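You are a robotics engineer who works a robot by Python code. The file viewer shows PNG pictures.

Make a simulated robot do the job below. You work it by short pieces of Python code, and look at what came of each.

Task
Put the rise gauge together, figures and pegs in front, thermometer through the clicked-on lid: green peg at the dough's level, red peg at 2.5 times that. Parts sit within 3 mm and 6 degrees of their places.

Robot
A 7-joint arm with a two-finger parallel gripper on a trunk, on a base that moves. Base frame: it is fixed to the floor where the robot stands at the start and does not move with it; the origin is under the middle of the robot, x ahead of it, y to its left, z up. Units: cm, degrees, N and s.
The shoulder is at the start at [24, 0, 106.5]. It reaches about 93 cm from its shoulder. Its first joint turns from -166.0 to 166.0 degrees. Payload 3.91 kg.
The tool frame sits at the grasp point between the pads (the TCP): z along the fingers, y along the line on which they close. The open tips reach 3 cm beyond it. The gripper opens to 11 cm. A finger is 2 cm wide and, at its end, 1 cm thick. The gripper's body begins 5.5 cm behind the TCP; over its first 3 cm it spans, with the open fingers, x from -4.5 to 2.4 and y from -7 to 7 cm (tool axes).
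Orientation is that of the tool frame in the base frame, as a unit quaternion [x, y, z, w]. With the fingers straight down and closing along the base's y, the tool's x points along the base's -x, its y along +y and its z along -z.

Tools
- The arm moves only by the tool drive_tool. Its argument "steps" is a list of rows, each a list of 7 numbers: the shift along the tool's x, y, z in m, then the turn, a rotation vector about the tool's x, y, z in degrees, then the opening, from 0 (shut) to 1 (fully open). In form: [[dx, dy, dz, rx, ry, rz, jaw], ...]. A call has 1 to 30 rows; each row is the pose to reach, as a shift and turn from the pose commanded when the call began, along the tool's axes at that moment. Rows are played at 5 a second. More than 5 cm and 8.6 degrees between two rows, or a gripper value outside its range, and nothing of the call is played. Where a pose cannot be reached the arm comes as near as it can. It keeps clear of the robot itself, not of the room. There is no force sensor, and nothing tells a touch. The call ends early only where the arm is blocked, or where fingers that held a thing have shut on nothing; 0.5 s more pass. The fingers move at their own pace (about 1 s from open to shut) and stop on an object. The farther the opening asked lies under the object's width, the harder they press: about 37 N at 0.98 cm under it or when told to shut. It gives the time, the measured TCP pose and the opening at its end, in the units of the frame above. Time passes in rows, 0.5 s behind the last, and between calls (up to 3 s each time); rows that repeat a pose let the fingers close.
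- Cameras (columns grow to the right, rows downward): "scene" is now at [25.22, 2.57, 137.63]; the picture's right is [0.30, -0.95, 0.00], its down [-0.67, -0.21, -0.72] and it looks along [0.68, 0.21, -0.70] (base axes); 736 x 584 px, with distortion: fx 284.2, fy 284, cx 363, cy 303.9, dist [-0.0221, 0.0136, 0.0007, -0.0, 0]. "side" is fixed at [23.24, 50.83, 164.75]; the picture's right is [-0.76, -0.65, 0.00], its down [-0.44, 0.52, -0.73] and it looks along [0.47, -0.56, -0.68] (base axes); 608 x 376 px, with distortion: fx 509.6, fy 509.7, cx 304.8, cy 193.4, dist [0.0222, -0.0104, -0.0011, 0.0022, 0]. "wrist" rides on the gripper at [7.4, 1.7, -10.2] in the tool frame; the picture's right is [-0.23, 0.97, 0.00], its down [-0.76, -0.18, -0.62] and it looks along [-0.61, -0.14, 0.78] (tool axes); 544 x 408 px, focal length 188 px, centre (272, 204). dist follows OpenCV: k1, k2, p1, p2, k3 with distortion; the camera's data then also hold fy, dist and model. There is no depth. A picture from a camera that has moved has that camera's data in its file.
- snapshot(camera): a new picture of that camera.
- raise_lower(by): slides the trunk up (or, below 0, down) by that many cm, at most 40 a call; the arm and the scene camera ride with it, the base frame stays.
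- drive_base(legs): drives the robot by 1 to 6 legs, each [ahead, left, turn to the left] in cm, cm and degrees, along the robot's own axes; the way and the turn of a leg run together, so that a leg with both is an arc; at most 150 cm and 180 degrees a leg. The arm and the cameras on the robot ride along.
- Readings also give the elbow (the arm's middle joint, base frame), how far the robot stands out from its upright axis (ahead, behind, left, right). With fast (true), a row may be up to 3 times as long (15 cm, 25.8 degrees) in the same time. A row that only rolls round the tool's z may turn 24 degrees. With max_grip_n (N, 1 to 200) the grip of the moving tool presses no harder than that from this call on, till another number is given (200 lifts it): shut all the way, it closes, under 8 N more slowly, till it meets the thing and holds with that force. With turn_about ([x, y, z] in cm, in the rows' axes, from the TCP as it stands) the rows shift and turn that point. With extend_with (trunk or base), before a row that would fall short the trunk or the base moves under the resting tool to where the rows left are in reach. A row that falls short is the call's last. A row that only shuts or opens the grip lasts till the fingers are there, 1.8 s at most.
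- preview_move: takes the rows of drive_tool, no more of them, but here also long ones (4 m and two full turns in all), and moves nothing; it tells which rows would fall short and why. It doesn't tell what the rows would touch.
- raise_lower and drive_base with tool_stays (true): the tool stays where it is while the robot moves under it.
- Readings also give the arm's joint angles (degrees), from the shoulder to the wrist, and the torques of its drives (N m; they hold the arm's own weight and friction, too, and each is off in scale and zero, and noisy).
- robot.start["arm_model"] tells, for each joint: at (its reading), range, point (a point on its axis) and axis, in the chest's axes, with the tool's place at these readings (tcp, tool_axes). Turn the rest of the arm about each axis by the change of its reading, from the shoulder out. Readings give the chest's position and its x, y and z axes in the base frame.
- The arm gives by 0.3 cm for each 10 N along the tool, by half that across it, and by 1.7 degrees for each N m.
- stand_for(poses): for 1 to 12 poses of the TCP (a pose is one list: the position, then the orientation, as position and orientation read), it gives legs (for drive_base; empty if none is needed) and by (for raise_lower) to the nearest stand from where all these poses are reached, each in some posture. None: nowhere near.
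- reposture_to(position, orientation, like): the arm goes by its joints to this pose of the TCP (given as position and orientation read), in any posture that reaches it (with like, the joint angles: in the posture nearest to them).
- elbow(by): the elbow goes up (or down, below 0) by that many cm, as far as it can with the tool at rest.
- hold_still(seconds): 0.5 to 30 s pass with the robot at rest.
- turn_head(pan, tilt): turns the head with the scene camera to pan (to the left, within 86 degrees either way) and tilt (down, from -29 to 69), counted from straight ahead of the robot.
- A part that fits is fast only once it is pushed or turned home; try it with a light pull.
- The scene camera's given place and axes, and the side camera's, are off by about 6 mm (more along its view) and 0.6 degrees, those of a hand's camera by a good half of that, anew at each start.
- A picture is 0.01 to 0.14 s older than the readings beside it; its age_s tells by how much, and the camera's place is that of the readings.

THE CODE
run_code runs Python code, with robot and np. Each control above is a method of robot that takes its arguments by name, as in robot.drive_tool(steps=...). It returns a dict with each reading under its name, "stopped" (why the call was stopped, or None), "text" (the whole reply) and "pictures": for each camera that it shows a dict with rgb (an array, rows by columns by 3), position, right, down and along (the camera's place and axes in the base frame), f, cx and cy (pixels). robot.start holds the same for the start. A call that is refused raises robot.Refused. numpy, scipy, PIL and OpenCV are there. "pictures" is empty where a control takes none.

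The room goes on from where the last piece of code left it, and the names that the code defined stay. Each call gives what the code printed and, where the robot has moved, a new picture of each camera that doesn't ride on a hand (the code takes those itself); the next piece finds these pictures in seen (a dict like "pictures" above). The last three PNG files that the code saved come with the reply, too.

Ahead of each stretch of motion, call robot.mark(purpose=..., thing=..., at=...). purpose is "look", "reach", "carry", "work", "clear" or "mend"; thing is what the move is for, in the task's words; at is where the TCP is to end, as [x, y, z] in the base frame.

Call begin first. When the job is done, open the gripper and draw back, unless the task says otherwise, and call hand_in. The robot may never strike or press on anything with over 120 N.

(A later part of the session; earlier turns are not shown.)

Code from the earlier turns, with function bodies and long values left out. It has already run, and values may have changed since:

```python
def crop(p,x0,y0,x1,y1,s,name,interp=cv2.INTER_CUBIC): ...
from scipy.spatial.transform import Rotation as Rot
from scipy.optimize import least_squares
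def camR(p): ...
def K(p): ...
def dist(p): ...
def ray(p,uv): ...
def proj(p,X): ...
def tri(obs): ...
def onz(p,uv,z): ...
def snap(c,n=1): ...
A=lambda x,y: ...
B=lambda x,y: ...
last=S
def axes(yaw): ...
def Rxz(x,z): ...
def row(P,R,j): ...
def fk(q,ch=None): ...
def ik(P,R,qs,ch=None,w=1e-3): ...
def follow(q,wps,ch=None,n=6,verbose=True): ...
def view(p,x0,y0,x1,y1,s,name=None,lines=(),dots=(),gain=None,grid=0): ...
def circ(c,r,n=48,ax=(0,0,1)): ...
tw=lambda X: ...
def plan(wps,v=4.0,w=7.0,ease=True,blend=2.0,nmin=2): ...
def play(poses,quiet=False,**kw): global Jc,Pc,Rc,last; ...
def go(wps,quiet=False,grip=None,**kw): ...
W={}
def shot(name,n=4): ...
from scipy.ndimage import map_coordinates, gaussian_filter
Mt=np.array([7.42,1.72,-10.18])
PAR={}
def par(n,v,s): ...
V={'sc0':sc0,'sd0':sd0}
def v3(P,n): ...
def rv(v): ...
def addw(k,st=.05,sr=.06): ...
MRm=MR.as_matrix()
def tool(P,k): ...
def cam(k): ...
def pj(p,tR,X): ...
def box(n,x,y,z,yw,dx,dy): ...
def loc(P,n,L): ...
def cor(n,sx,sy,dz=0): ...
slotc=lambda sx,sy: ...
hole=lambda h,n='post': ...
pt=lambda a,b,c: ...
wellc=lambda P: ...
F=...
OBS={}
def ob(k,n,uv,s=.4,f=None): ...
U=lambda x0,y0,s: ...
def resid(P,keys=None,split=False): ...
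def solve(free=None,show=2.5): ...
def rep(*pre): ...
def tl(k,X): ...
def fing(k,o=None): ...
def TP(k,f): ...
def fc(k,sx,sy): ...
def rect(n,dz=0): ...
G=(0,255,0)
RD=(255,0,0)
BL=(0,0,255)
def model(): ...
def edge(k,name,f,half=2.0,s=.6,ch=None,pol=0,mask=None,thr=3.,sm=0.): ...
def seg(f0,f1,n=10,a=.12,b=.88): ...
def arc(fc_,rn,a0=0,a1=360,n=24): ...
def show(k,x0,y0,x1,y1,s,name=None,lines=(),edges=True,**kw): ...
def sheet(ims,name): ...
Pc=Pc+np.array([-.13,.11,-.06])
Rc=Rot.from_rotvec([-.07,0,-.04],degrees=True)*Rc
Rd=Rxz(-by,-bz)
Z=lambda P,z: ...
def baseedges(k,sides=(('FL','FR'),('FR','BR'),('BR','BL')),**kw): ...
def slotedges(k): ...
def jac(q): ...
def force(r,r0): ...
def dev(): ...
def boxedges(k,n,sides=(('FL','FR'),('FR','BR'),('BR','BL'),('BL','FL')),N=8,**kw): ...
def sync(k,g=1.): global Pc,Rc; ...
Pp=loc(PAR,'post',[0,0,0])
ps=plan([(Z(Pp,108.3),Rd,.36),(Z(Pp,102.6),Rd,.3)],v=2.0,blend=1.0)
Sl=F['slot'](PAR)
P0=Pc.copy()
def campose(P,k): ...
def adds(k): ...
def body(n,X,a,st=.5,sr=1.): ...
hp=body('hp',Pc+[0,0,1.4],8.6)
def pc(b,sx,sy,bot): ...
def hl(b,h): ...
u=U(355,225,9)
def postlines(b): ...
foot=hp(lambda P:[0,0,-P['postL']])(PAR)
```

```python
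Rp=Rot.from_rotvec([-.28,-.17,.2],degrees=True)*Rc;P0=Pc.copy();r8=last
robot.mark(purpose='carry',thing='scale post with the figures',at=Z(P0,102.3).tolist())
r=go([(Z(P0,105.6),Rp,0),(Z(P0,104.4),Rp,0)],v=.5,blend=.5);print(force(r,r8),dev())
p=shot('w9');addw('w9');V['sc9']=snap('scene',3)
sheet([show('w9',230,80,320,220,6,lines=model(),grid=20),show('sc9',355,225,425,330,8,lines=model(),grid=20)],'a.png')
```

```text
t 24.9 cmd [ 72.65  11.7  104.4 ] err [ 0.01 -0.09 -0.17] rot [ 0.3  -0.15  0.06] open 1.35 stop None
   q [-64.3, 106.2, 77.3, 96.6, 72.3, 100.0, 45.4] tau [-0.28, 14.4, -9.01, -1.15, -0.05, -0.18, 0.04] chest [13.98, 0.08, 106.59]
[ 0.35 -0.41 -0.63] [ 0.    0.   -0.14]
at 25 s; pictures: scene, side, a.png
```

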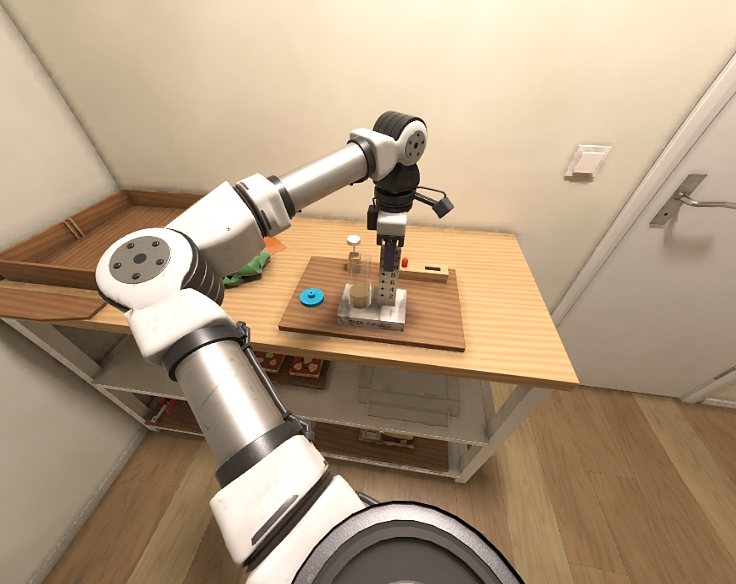

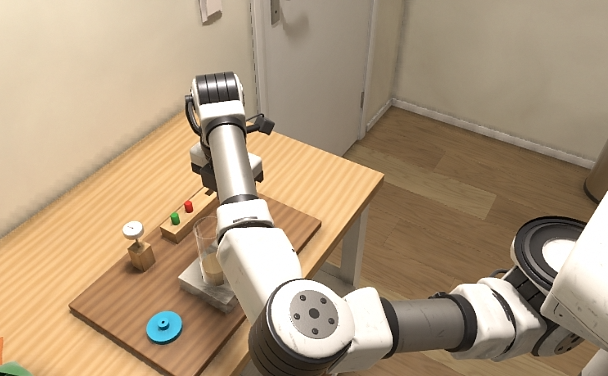

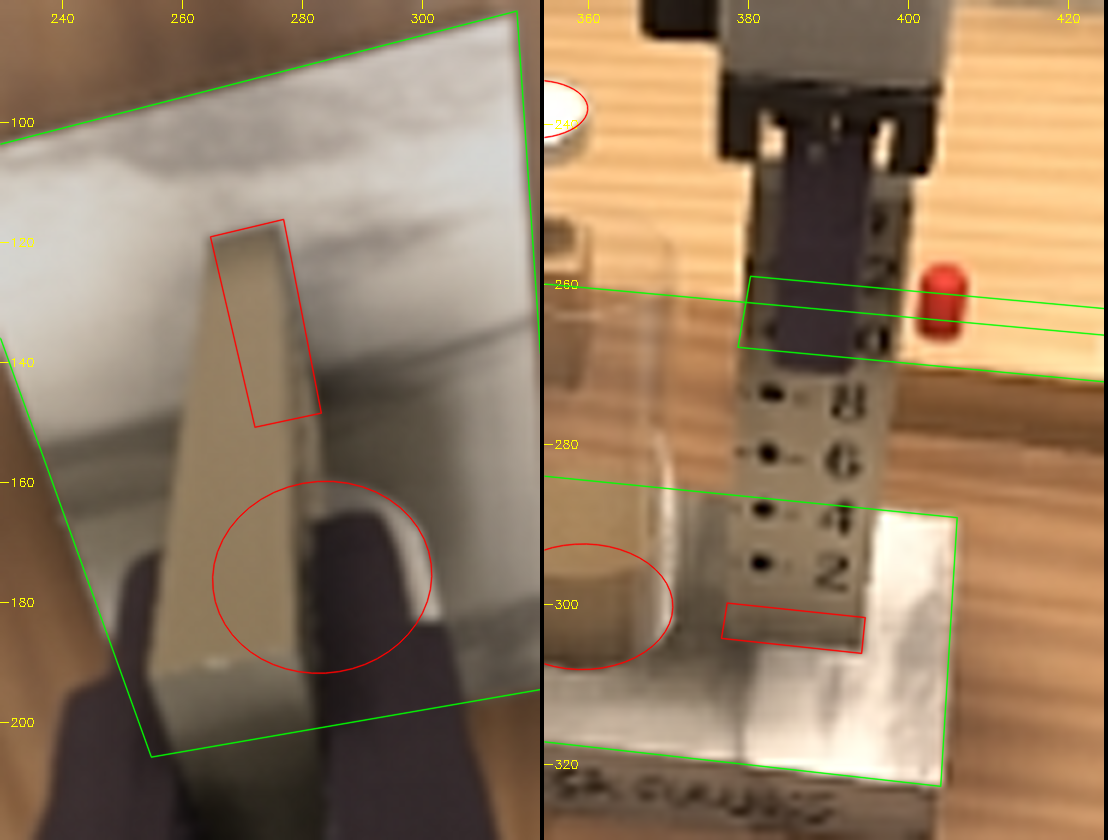

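```python
robot.mark(purpose='work',thing='scale post with the figures',at=Z(P0,101.9).tolist())
r9=last
r=go([(Z(P0,101.8),Rp,0)],v=.6,blend=.5);print(force(r,r9),dev())
p=shot('w10');addw('w10');V['sc10']=snap('scene',3)
sheet([show('w10',230,80,320,220,6,lines=model(),grid=20),show('sc10',345,225,425,330,8,lines=model(),grid=20)],'a.png')
```

```text
t 26.5 cmd [ 72.65  11.7  101.8 ] err [-0.03  0.01  0.74] rot [ 0.16 -0.33  0.15] open 1.35 stop None
   q [-64.6, 104.8, 78.6, 97.8, 73.7, 98.5, 45.0] tau [0.89, 9.02, -1.44, 0.9, 0.11, -0.4, -0.02] chest [13.78, -0.01, 106.62]
[  1.4  -0.6 -19.7] [-0.08 -0.03  0.79]
at 27 s; pictures: scene, side, a.png
```

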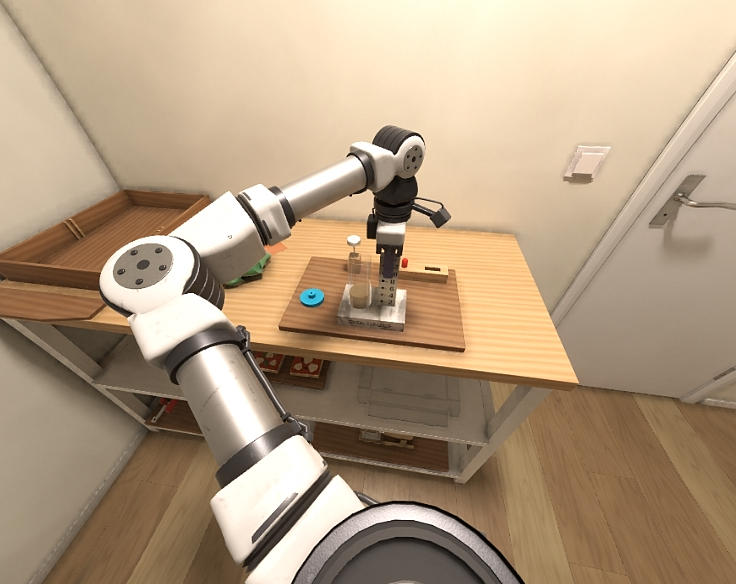

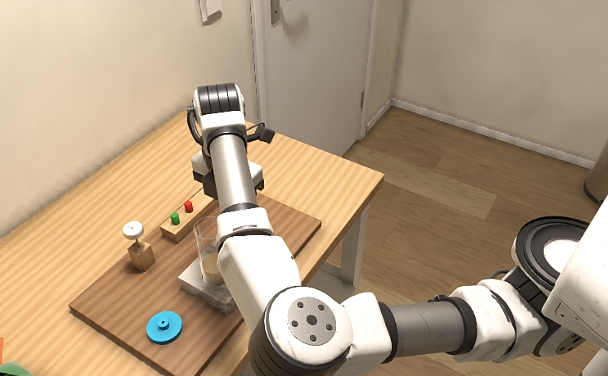

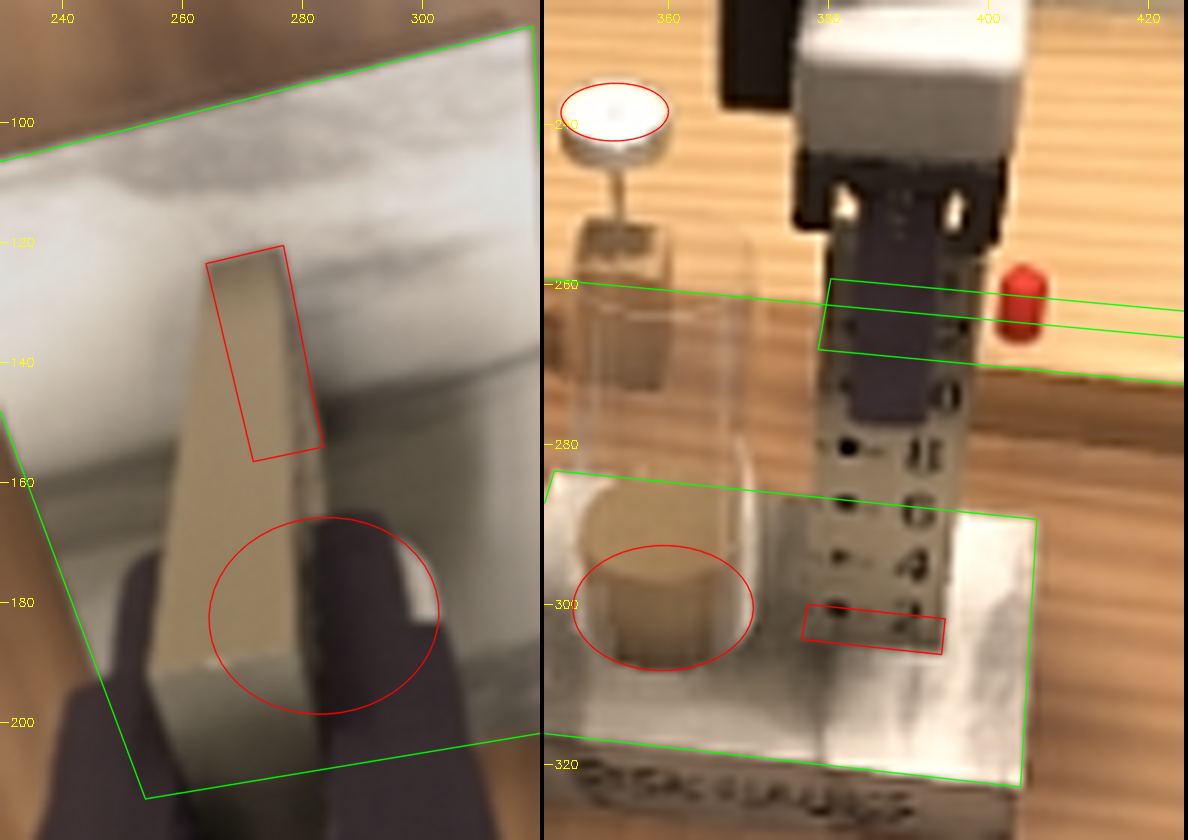

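```python
def slotrect(d): return np.array([slotc(*s)(PAR) for s in[(1,1),(1,-1),(-1,-1),(-1,1),(1,1)]])-[0,0,d]
L=[(slotrect(0),RD),(slotrect(2.2),G),(slotrect(2.7),BL)]
sheet([show('w6',342,136,368,174,18,lines=L,edges=False,gain=.7),show('w6',342,136,368,174,18,edges=False,gain=.7),show('w1',255,140,288,172,14,lines=L,edges=False,gain=.5)],'a.png')
jb=lambda z,r:circ([PAR['jarx'],PAR['jary'],z],r)
L=[(jb(PAR['boardz'],2.6),G),(jb(PAR['doz']-4,2.35),BL),(jb(PAR['doz'],2.35),BL)]
sheet([show('sd0',100,258,145,305,14,lines=L,edges=False),show('sd0',100,258,145,305,14,edges=False)],'b.png')
rep('doz','boardz','jarz','h12','postz')
```

```text
postz 104.15±0.10; boardz 87.28±0.12; h12 -2.27±0.03; jarz 100.90±0.11; doz 91.92±0.11
at 27 s; pictures: a.png, b.png
```

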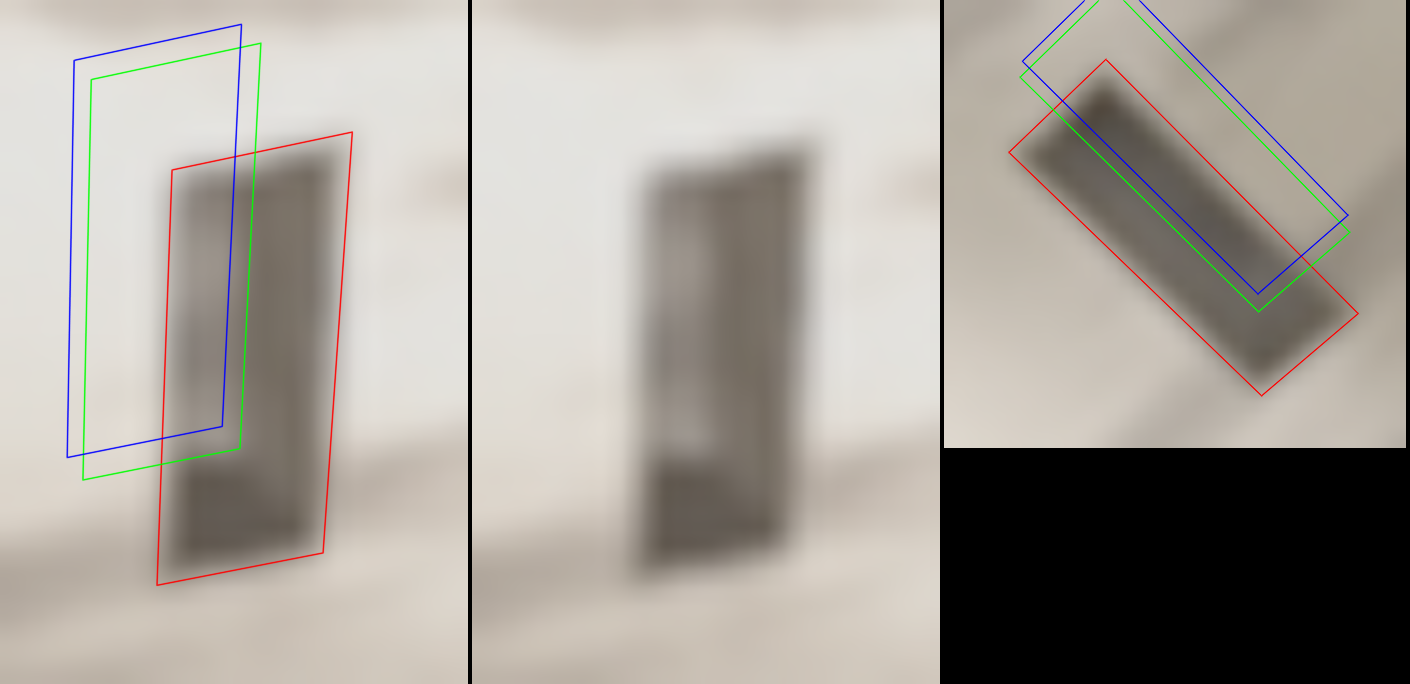

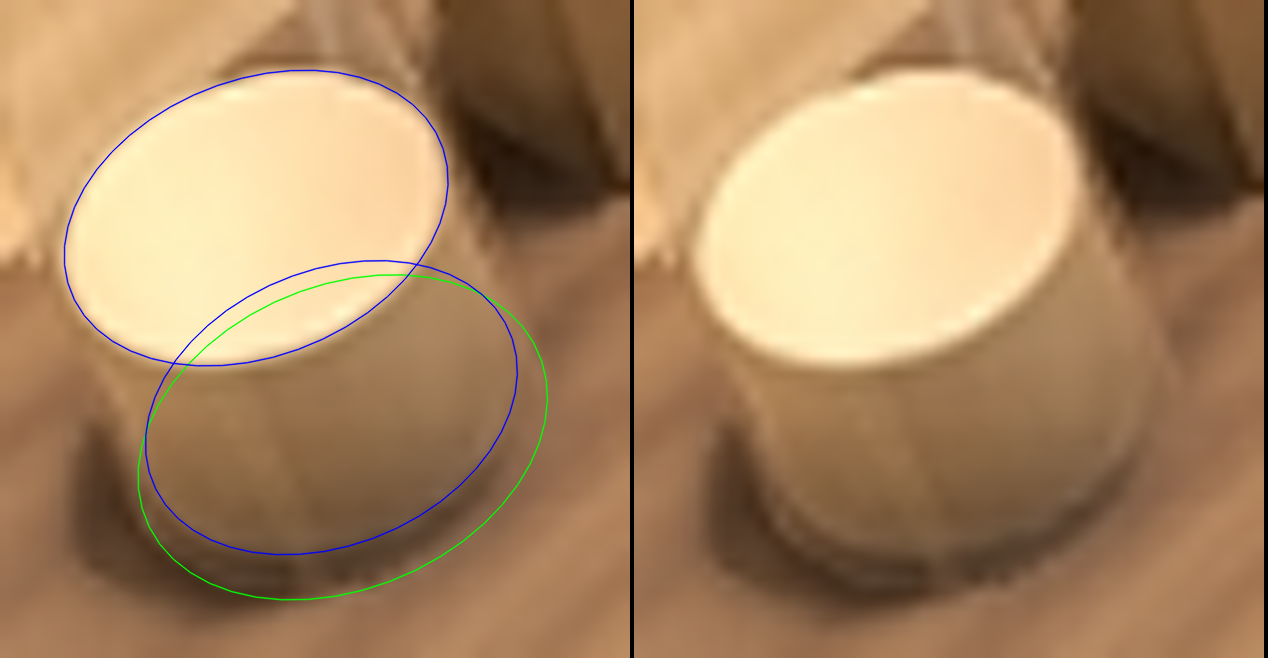

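```python
robot.mark(purpose='work',thing='scale post with the figures',at=Z(P0,102.9).tolist())
r=play([(Z(P0,102.3),Rp,0),(Z(P0,102.7),Rp,0),(Z(P0,102.92),Rp,0)]);print(force(r,r9),dev())
p=shot('w11');addw('w11')
for k in('w9','w10','w11'): baseedges(k)
solve(free=[f'{k}_{a}{i}' for k in('w9','w10','w11') for a in'tr' for i in range(3)])
for k in('w9','w10','w11'): print(k,tool(PAR,k)[0])
```

```text
t 27.6 cmd [ 72.65  11.7  102.92] err [-0.02 -0.12 -0.05] rot [0.44 0.18 0.06] open 1.35 stop None
   q [-64.4, 105.2, 78.5, 97.6, 73.4, 98.9, 45.0] tau [-0.21, 15.22, -10.05, -1.1, -0.24, -0.48, 0.09] chest [14.02, 0.05, 106.53]
[ 0.49 -1.22  2.33] [ 0.02 -0.16 -0.11]
rms 0.47 {}
w9 [ 72.61  11.68 104.28]
w10 [ 72.56  11.68 102.6 ]
w11 [ 72.66  11.6  102.82]
at 28 s; pictures: scene, side
```

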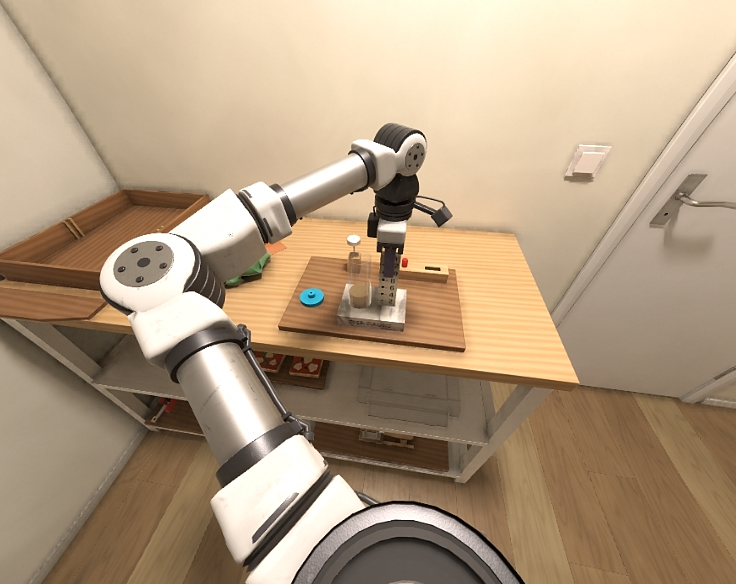

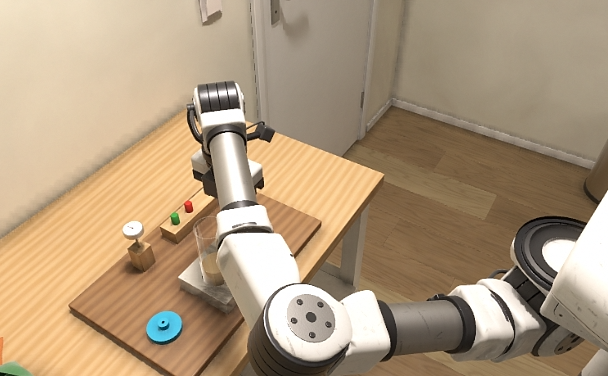

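```python
def shift(a,b,x0,y0,x1,y1):
    ga=a['rgb'].astype(float).mean(2);gb=b['rgb'].astype(float).mean(2);ga=gaussian_filter(ga,.6);gb=gaussian_filter(gb,.6)
    Y,X=np.mgrid[y0:y1,x0:x1];ref=ga[y0:y1,x0:x1]
    f=lambda s:(map_coordinates(gb,[Y+s[1],X+s[0]],order=3)*s[2]+s[3]-ref).ravel()
    return least_squares(f,[0,0,1,0]).x[:2]
for k in('w7','w8','w10','w11'): print(k,'post top edge in hand',shift(W['w9'],W[k],256,183,276,197))
V['sc11']=snap('scene',6)
print('post',shift(V['sc10'],V['sc11'],380,280,394,304),'base',shift(V['sc10'],V['sc11'],334,308,410,334))
sheet([view(V['sc10'],365,265,410,325,12),view(V['sc11'],365,265,410,325,12)],'a.png')
sheet([view(W[k],245,110,295,205,8) for k in('w9','w10','w11')],'b.png')
```

```text
w7 post top edge in hand [-0.3  -0.43]
w8 post top edge in hand [-0.05 -0.04]
w10 post top edge in hand [-0.04  0.03]
w11 post top edge in hand [-0.11 -0.27]
post [ 0.18 -0.85] base [ 0.08 -0.17]
at 28 s; pictures: a.png, b.png
```

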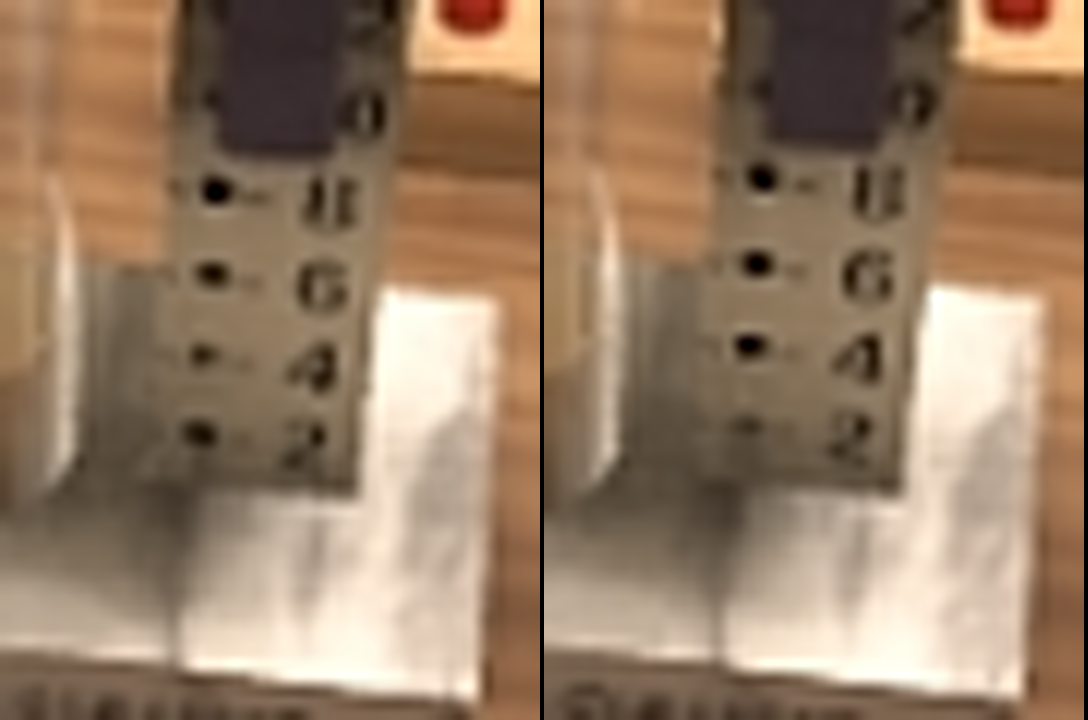

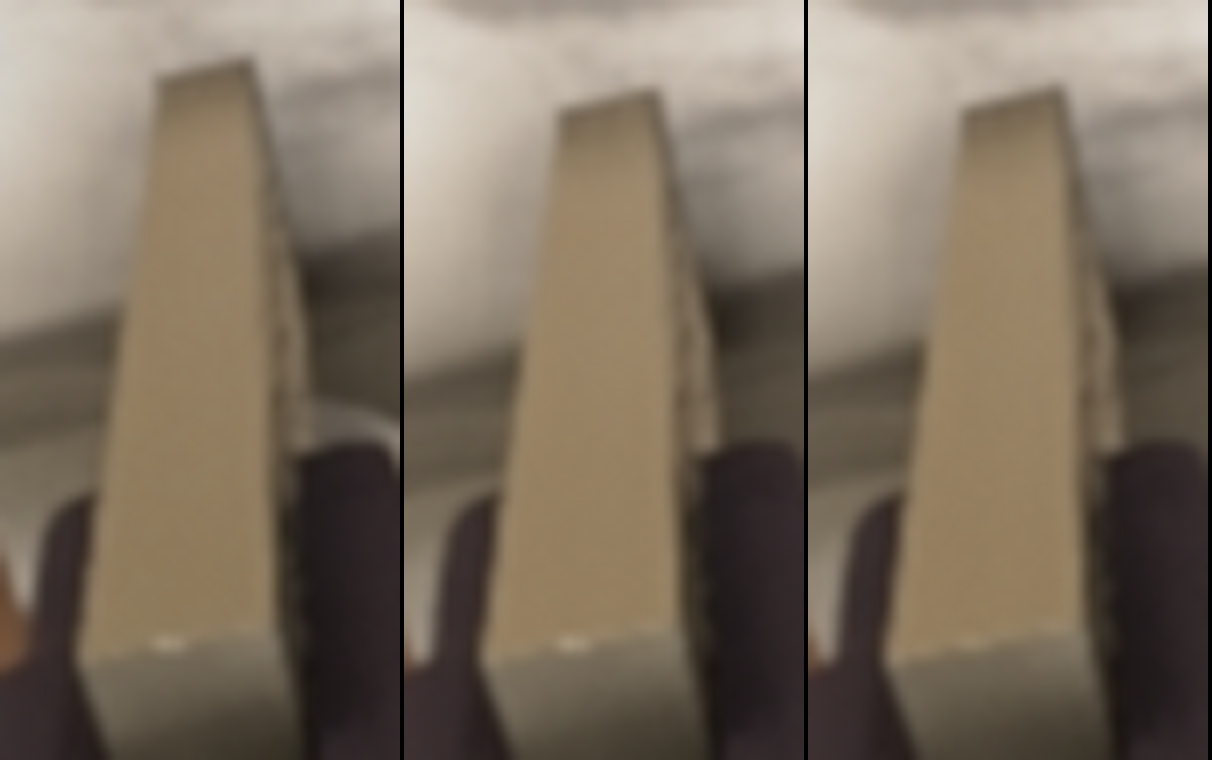

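```python
robot.mark(purpose='work',thing='scale post with the figures',at=Z(P0,102.6).tolist())
r=play([(Z(P0,z),Rp,0) for z in(103.4,104.1,104.55,104.2,103.6,103.0,102.6,102.2,101.85,101.55,101.35)]);print(force(r,r9),dev())
p=shot('w12');addw('w12');baseedges('w12')
def fix(*ks,extra=()):
    solve(free=[n for n in PAR if n.startswith(tuple(k+'_' for k in ks)+tuple(extra))])
fix('w12');print(tool(PAR,'w12')[0],shift(W['w9'],W['w12'],256,183,276,197))
V['sc12']=snap('scene',4)
print('post',shift(V['sc10'],V['sc12'],380,280,394,304),'base',shift(V['sc10'],V['sc12'],334,308,410,334))
```

```text
t 30.0 cmd [ 72.65  11.7  101.35] err [ 0.02 -0.02  1.24] rot [ 0.07 -0.25  0.22] open 1.35 stop None
   q [-64.5, 104.8, 78.7, 97.8, 73.7, 98.4, 45.0] tau [0.33, 5.81, 1.06, 1.66, -0.03, -0.59, 0.09] chest [13.82, -0.04, 106.65]
[  1.72  -1.2  -27.47] [-0.07 -0.06  1.16]
rms 0.47 {}
[ 72.56  11.68 102.55] [-0.05 -0.01]
post [0.14 0.1 ] base [0.11 0.02]
at 30 s; pictures: scene, side
```

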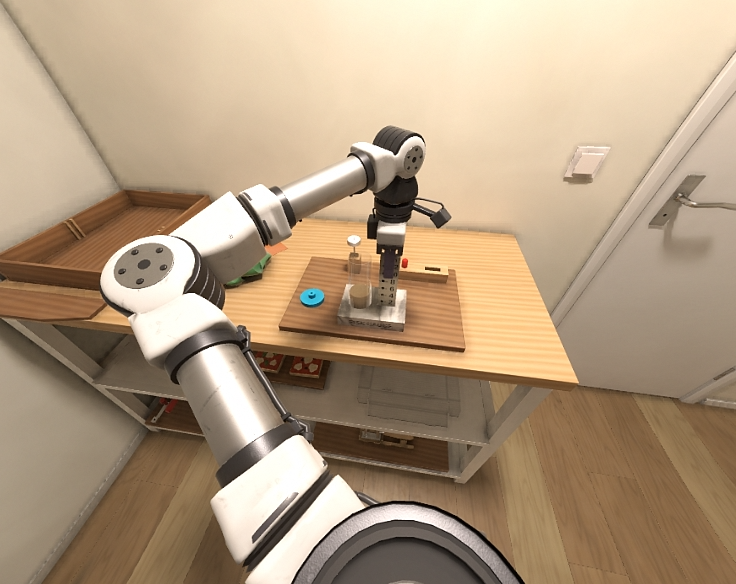

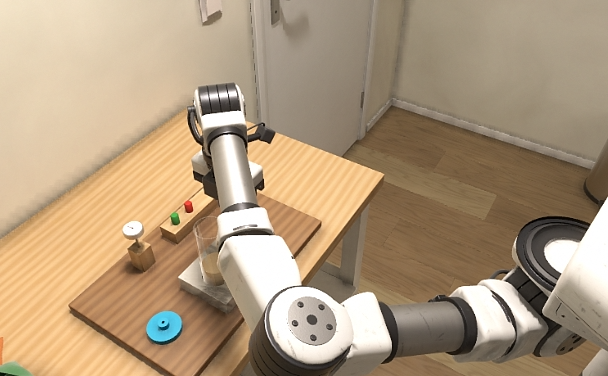

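```python
par('lidz',PAR['lidkz']-1.1,1);F['lid']=pt('lidx','lidy','lidz')
for it in range(3):
    for k in('w2','w3','sd0','sc0','w1'): edge(k,'e lid',arc(F['lid'],'lidr'),half=1.5,ch=[0,0,1])
    edge('w3','e knob',arc(F['lidhole'],'lidkr',270,380,8),half=1.5,ch=[0,0,1]);edge('sd0','e knob',arc(F['lidhole'],'lidkr',100,220,6),half=1,ch=[0,0,1])
    fix(extra=['lid'])
rep('lid','boardz')
c=F['lid'](PAR);L=[(circ(c,PAR['lidr']),RD),(circ(F['lidhole'](PAR),PAR['lidkr']),RD),(circ(c,PAR['lidkr']),G),(circ(Z(c,PAR['boardz']),PAR['lidr']),G)]
sheet([show('sd0',140,305,190,350,12,lines=L),show('w3',350,100,430,170,8,lines=L)],'a.png')
for n,v in(('j2x',71.76),('j2y',17.87),('j2z',102.7),('do2z',93.7)): par(n,v,.5)
F['j2']=pt('j2x','j2y','j2z');F['do2']=pt('j2x','j2y','do2z')
for it in range(2):
    for k in('sd6','sc8'): edge(k,'e do2',arc(F['do2'],'dor'),half=1.3,thr=2)
    edge('w6','e do2',arc(F['do2'],'dor',60,300,16),half=1.3,thr=2)
    fix(extra=['j2','do2'])
rep('j2','do2')
L=[(circ(F['do2'](PAR),PAR['dor']),BL),(circ(F['do2'](PAR)+[0,0,9],2.5),RD)]
sheet([show('sd6',185,210,245,295,9,lines=L),show('sd6',185,210,245,295,9,edges=False),show('sc8',340,245,380,315,11,lines=L)],'b.png')
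```

```text
rms 0.45 {}
rms 0.45 {}
rms 0.45 {}
boardz 87.28±0.12; lidx 71.64±0.01; lidy 30.33±0.01; lidz 88.62±0.02; lidkz 89.68±0.04; lidr 2.98±0.01; lidkr 0.91±0.03
rms 0.46 {}
rms 0.46 {}
j2x 71.71±0.03; j2y 17.86±0.02; j2z 102.70±0.50; do2z 93.75±0.03
at 30 s; pictures: a.png, b.png
```

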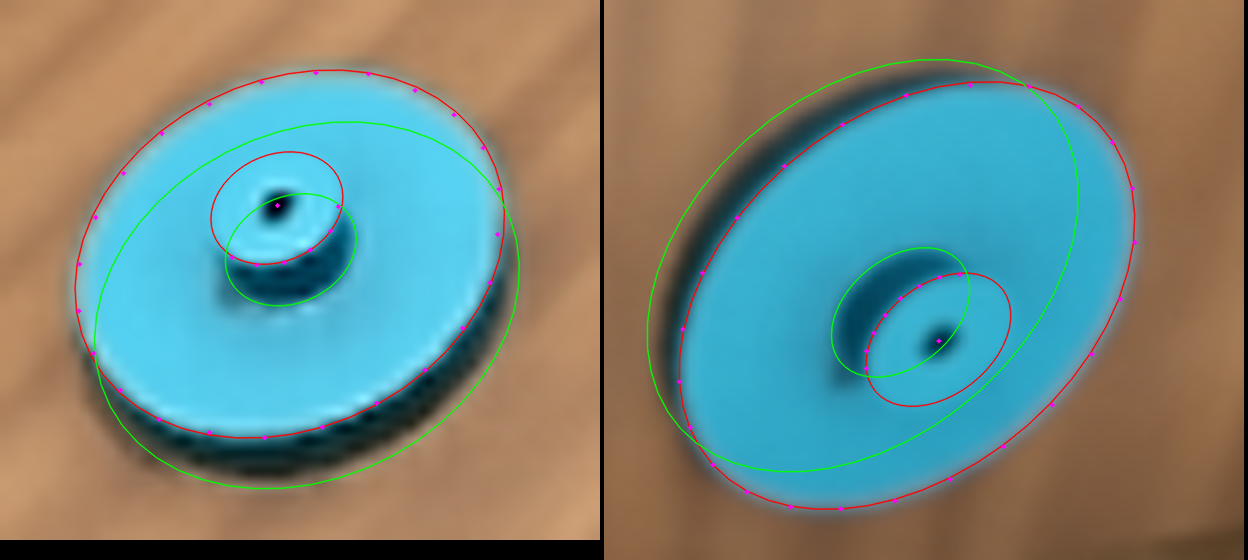

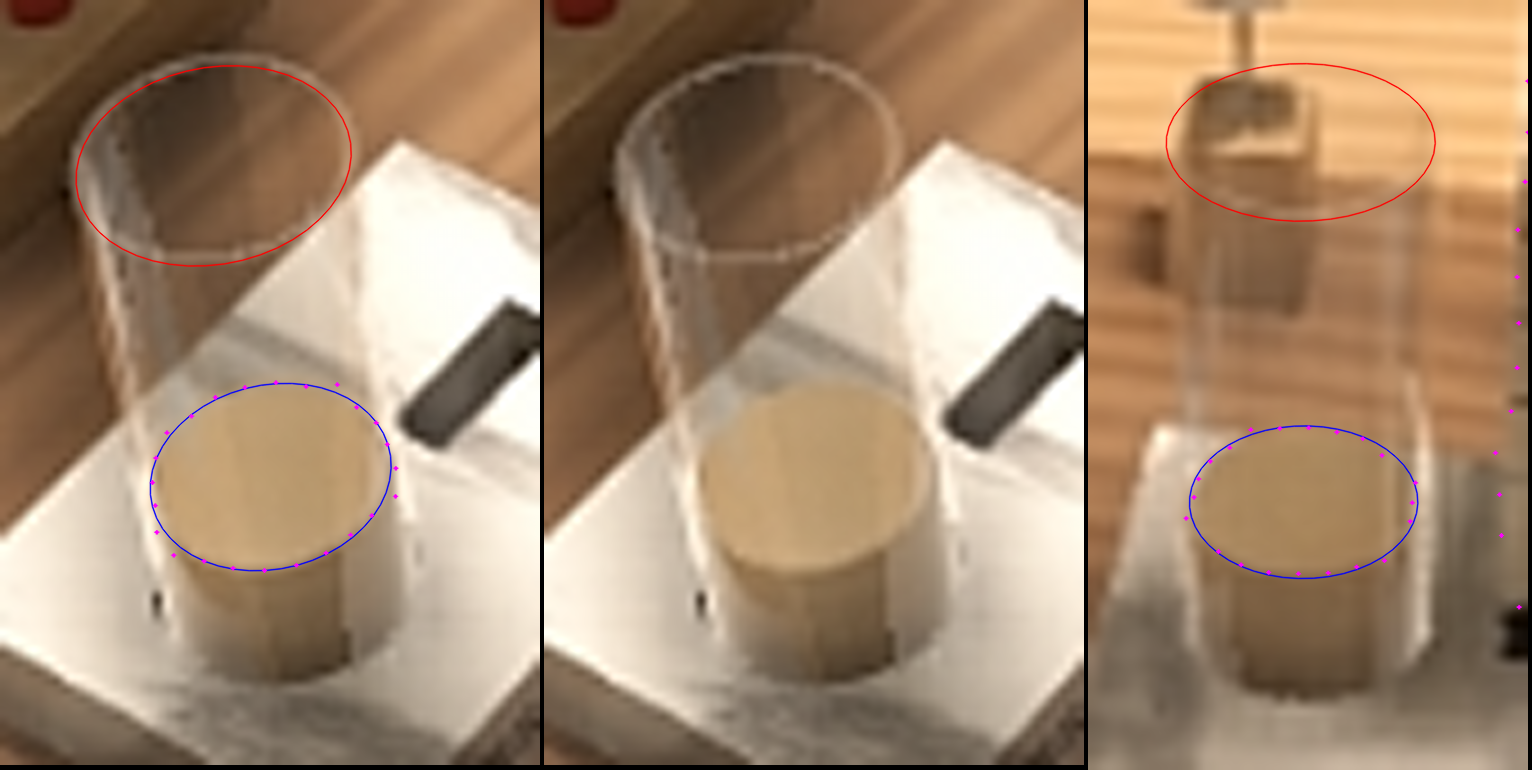

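```python
robot.mark(purpose='clear',thing='scale post with the figures',at=Z(P0,108.6).tolist())
play([(Z(P0,102.1),Rp,0),(Z(P0,102.6),Rp,0),(Z(P0,102.6),Rp,.3)],quiet=True)
Ld=F['lid'](PAR);Rz=lambda a:Rot.from_euler('z',a,degrees=True)
Rl=Rz(-65)*Rd
robot.mark(purpose='reach',thing='lid',at=Z(Ld,91.75).tolist())
go([(Z(P0,108.8),Rp,.3,2.2),([72.3,14,109.2],Rp,.32),([71.6,23,108.5],Rz(-50)*Rd,.35)],v=3,blend=1.0)
p=shot('w13');addw('w13');V['sc13']=snap('scene',6);V['sd13']=snap('side',4);adds('sc13')
show('w13',130,60,400,270,5,'a.png',lines=model()+[(circ(F['do2'](PAR)+[0,0,9.2],2.5),RD)],grid=20);
```

```text
t 31.5 cmd [ 72.65  11.7  102.6 ] err [-0.1  -0.09 -0.04] rot [ 0.14 -0.16  0.22] open 3.28 stop None
t 34.7 cmd [ 71.6  23.  108.5] err [ 0.09  0.03 -0.07] rot [ 0.26 -0.01  0.11] open 3.86 stop None
   q [-71.8, 108.7, 75.9, 86.3, 71.9, 104.6, 112.1] tau [-0.65, 15.72, -8.15, -1.16, 0.02, 0.15, 0.06] chest [14.02, -0.03, 106.53]
at 35 s; pictures: scene, side, a.png
```

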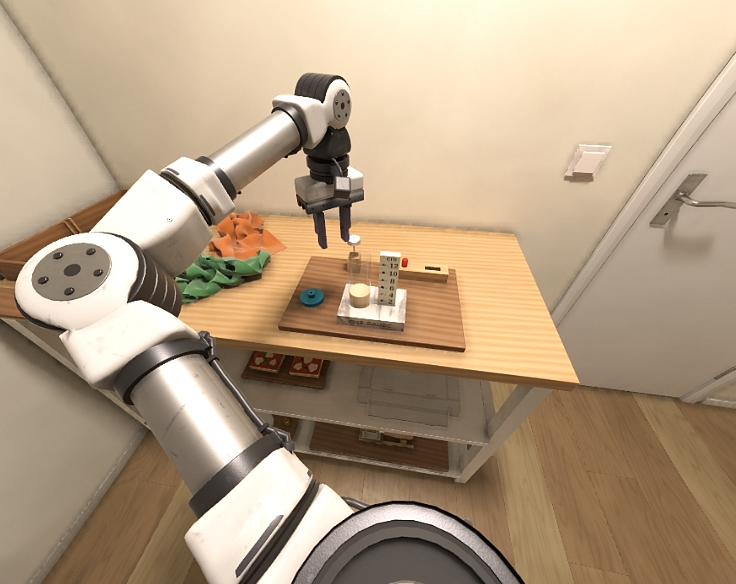

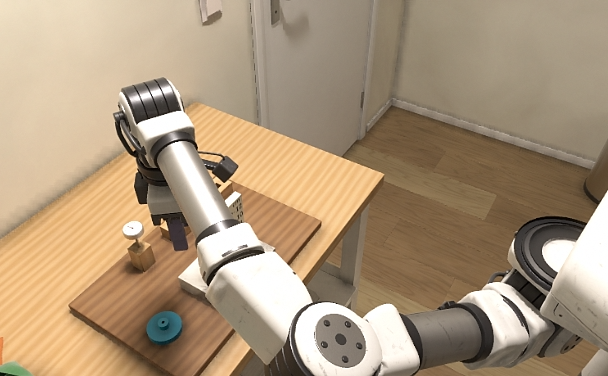

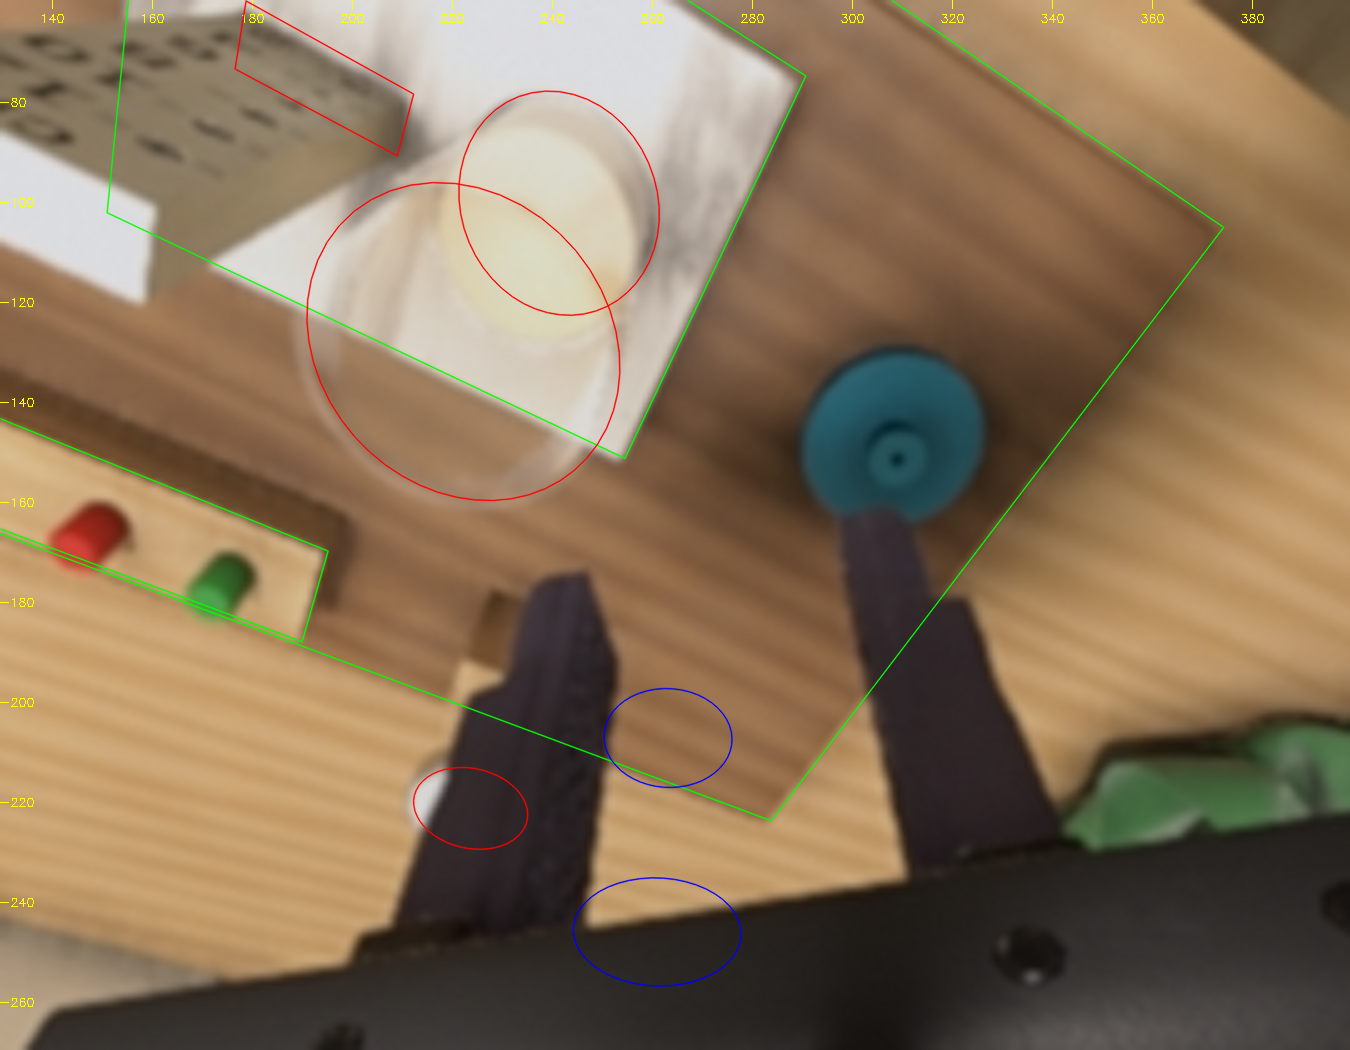

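```python
u=U(130,60,5)
for n,uv in {'lidhole':(897,459),'red top':(75,552),'green top':(208,602)}.items(): ob('w13',n,u(*uv))
baseedges('w13',(('FL','FR'),('BL','FL')));edge('w13','e baseBR',seg(F['base BR'],F['base BL'],6,.45,.8));boxedges('w13','rack ',(('FL','FR'),('BL','FL')))
baseedges('sc13',(('FL','FR'),('BL','FL'),('FR','BR')));edge('sc13','e th',arc(F['therm'],'thr',n=12),half=1.2,ch=[0,0,1])
p2=body('p2',[72.66,11.7,104.2],8.6)
OBS[('c','p2foot')]=('c',lambda P:(p2(lambda P:[0,0,-13.7])(P)-F['slot'](P))[:2]/.06)
for h,uv in{12:(162,152),10:(213,133),8:(252,118)}.items(): ob('w13',f'p2h{h}',u(*uv),.5,hl(p2,h))
def blob(k,uv,r=2.2):
    g=V[k]['rgb'].astype(float).mean(2);uv=np.array(uv,float)
    for it in range(6):
        d=np.arange(-r,r+.01,.25);X,Y=np.meshgrid(uv[0]+d,uv[1]+d);m=(X-uv[0])**2+(Y-uv[1])**2<=r*r
        I=map_coordinates(g,[Y,X],order=1);w=np.clip(np.percentile(I[m],65)-I,0,None)*m;uv=np.array([(w*X).sum(),(w*Y).sum()])/w.sum()
    return uv
def holes(k,b,hs,r=2.2,s=.3,tag='p2'):
    for h in hs: ob(k,f'{tag}h{h}',blob(k,proj(cam(k),hl(b,h)(PAR))[0],r),s,hl(b,h))
def ridge(k,name,f,half=2.5,s=.6,ch=[0,0,1],thr=4):
    p=V[k];uv=pj(p,campose(PAR,k),f(PAR));tg=np.gradient(uv,axis=0);tg/=np.linalg.norm(tg,axis=1)[:,None];nr=np.stack([tg[:,1],-tg[:,0]],1)
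    ts=np.arange(-half-2,half+2.01,.1);Q=uv[:,None]+nr[:,None]*ts[None,:,None];I=map_coordinates(gaussian_filter(p['rgb']@np.array(ch,float),.6),[Q[...,1],Q[...,0]],order=3)
    g=I[:,20:-20]-(I[:,:-40]+I[:,40:])/2;tt=ts[20:-20];i=g.argmax(1);ok=(i>0)&(i<len(tt)-1)&(g.max(1)>thr);idx=np.where(ok)[0]
    OBS[(k,name)]=('e',lambda P:f(P)[idx],(uv+nr*tt[i][:,None])[ok],s,nr[ok])
par('rimr',2.48,.05)
for it in range(2):
    holes('sc13',p2,range(2,14,2))
    for i,(a_,b_) in enumerate([((1,1),(1,-1)),((1,-1),(-1,-1)),((-1,-1),(-1,1)),((-1,1),(1,1))]): edge('w13',f'p2t{i}',seg(pc(p2,*a_,0),pc(p2,*b_,0),8),half=3,ch=[0,0,1])
    ridge('sd6','rim',arc(F['j2'],'rimr'));ridge('w13','rim',arc(F['j2'],'rimr',-40,60,10),thr=2)
    edge('w13','e do2',arc(F['do2'],'dor'),half=1.5,ch=[1,0,-1],thr=2)
    solve(show=1.6)
rep('wr','p2','j2','do2','rim','lid','base','h12','holev','boardz','ftip')
L=[(circ(F['j2'](PAR),2.48),RD)]+postlines(p2)
sheet([show('w13',70,50,290,180,5,lines=L),show('sc13',340,245,410,315,8,lines=L)],'a.png')
print(tool(PAR,'w13')[0]-Pc)
```

```text
rms 0.51 {('w1', 'f-11'): 2.1, ('w13', 'p2h8'): 1.7, ('w13', 'rim'): 3.2}
rms 0.49 {('w1', 'f-11'): 2.1}
wrt0 -0.17±0.02; wrr0 0.31±0.08; wrt1 -0.10±0.04; wrr1 -0.04±0.06; wrt2 -0.23±0.08; wrr2 -0.08±0.06; basex 72.25±0.02; basey 14.64±0.04; basez 90.57±0.08; basea 8.51±0.08; basedx 11.06±0.02; basedy 15.06±0.03; boardz 87.35±0.11; holev 1.07±0.02; h12 -2.27±0.03; lidx 71.68±0.03; lidy 30.26±0.05; lidz 88.70±0.09; lidkz 89.76±0.10; lidr 2.98±0.01; lidkr 0.91±0.03; ftip 3.00±0.05; j2x 71.75±0.03; j2y 17.80±0.04; j2z 102.97±0.09; do2z 93.84±0.09; p2t0 72.70±0.04; p2r0 -0.21±0.20; p2t1 11.70±0.04; p2r1 -0.01±0.23; p2t2 104.31±0.09; p2r2 8.19±0.49; rimr 2.49±0.02
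[-0.01  0.02 -0.08]
at 35 s; pictures: a.png
```

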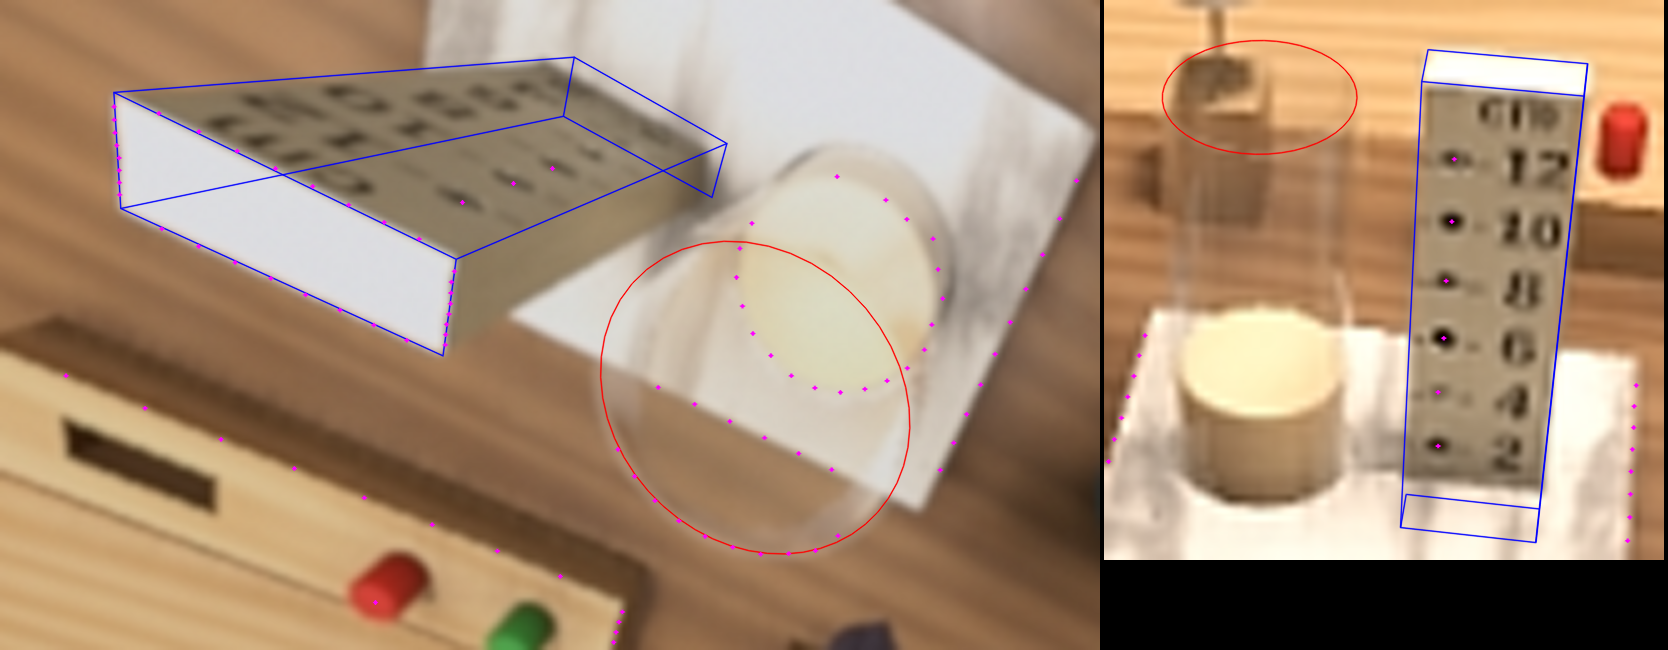

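```python
Pc=Pc+np.array([0,0.02,-.08]);Rc=Rot.from_rotvec([.2,-.03,.1],degrees=True)*Rc
bx,by,bz=axes(np.radians(8.5));Rd=Rxz(-by,-bz);Rl=Rz(-65)*Rd
Ld=F['lid'](PAR)
robot.mark(purpose='reach',thing='lid',at=Z(Ld,91.87).tolist())
r=go([(Z(Ld,103),Rl,.33),(Z(Ld,94),Rl,.3),(Z(Ld,91.87),Rl,.3,1.5)],v=3,blend=1.4);print(dev())
p=shot('w14');addw('w14');V['sc14']=snap('scene',4);V['sd14']=snap('side',4)
L=[(circ(Ld,PAR['lidr']),RD),(circ(F['lidhole'](PAR),PAR['lidkr']),RD)]+fing('w14')
sheet([show('w14',215,120,335,240,5,lines=L),show('sd14',135,285,195,350,8,lines=L),show('sc14',290,265,335,315,10,lines=L)],'a.png')
```

```text
t 37.0 cmd [71.68 30.26 91.87] err [ 0.13 -0.17  0.08] rot [ 0.18 -0.19 -0.04] open 3.27 stop None
   q [-76.4, 94.5, 86.1, 88.0, 85.8, 93.8, 134.8] tau [-0.69, 16.02, -8.6, 0.42, 0.02, 0.03, 0.13] chest [14.02, -0.03, 106.54]
[ 0.09 -0.16 -0.01]
at 37 s; pictures: scene, side, a.png
```

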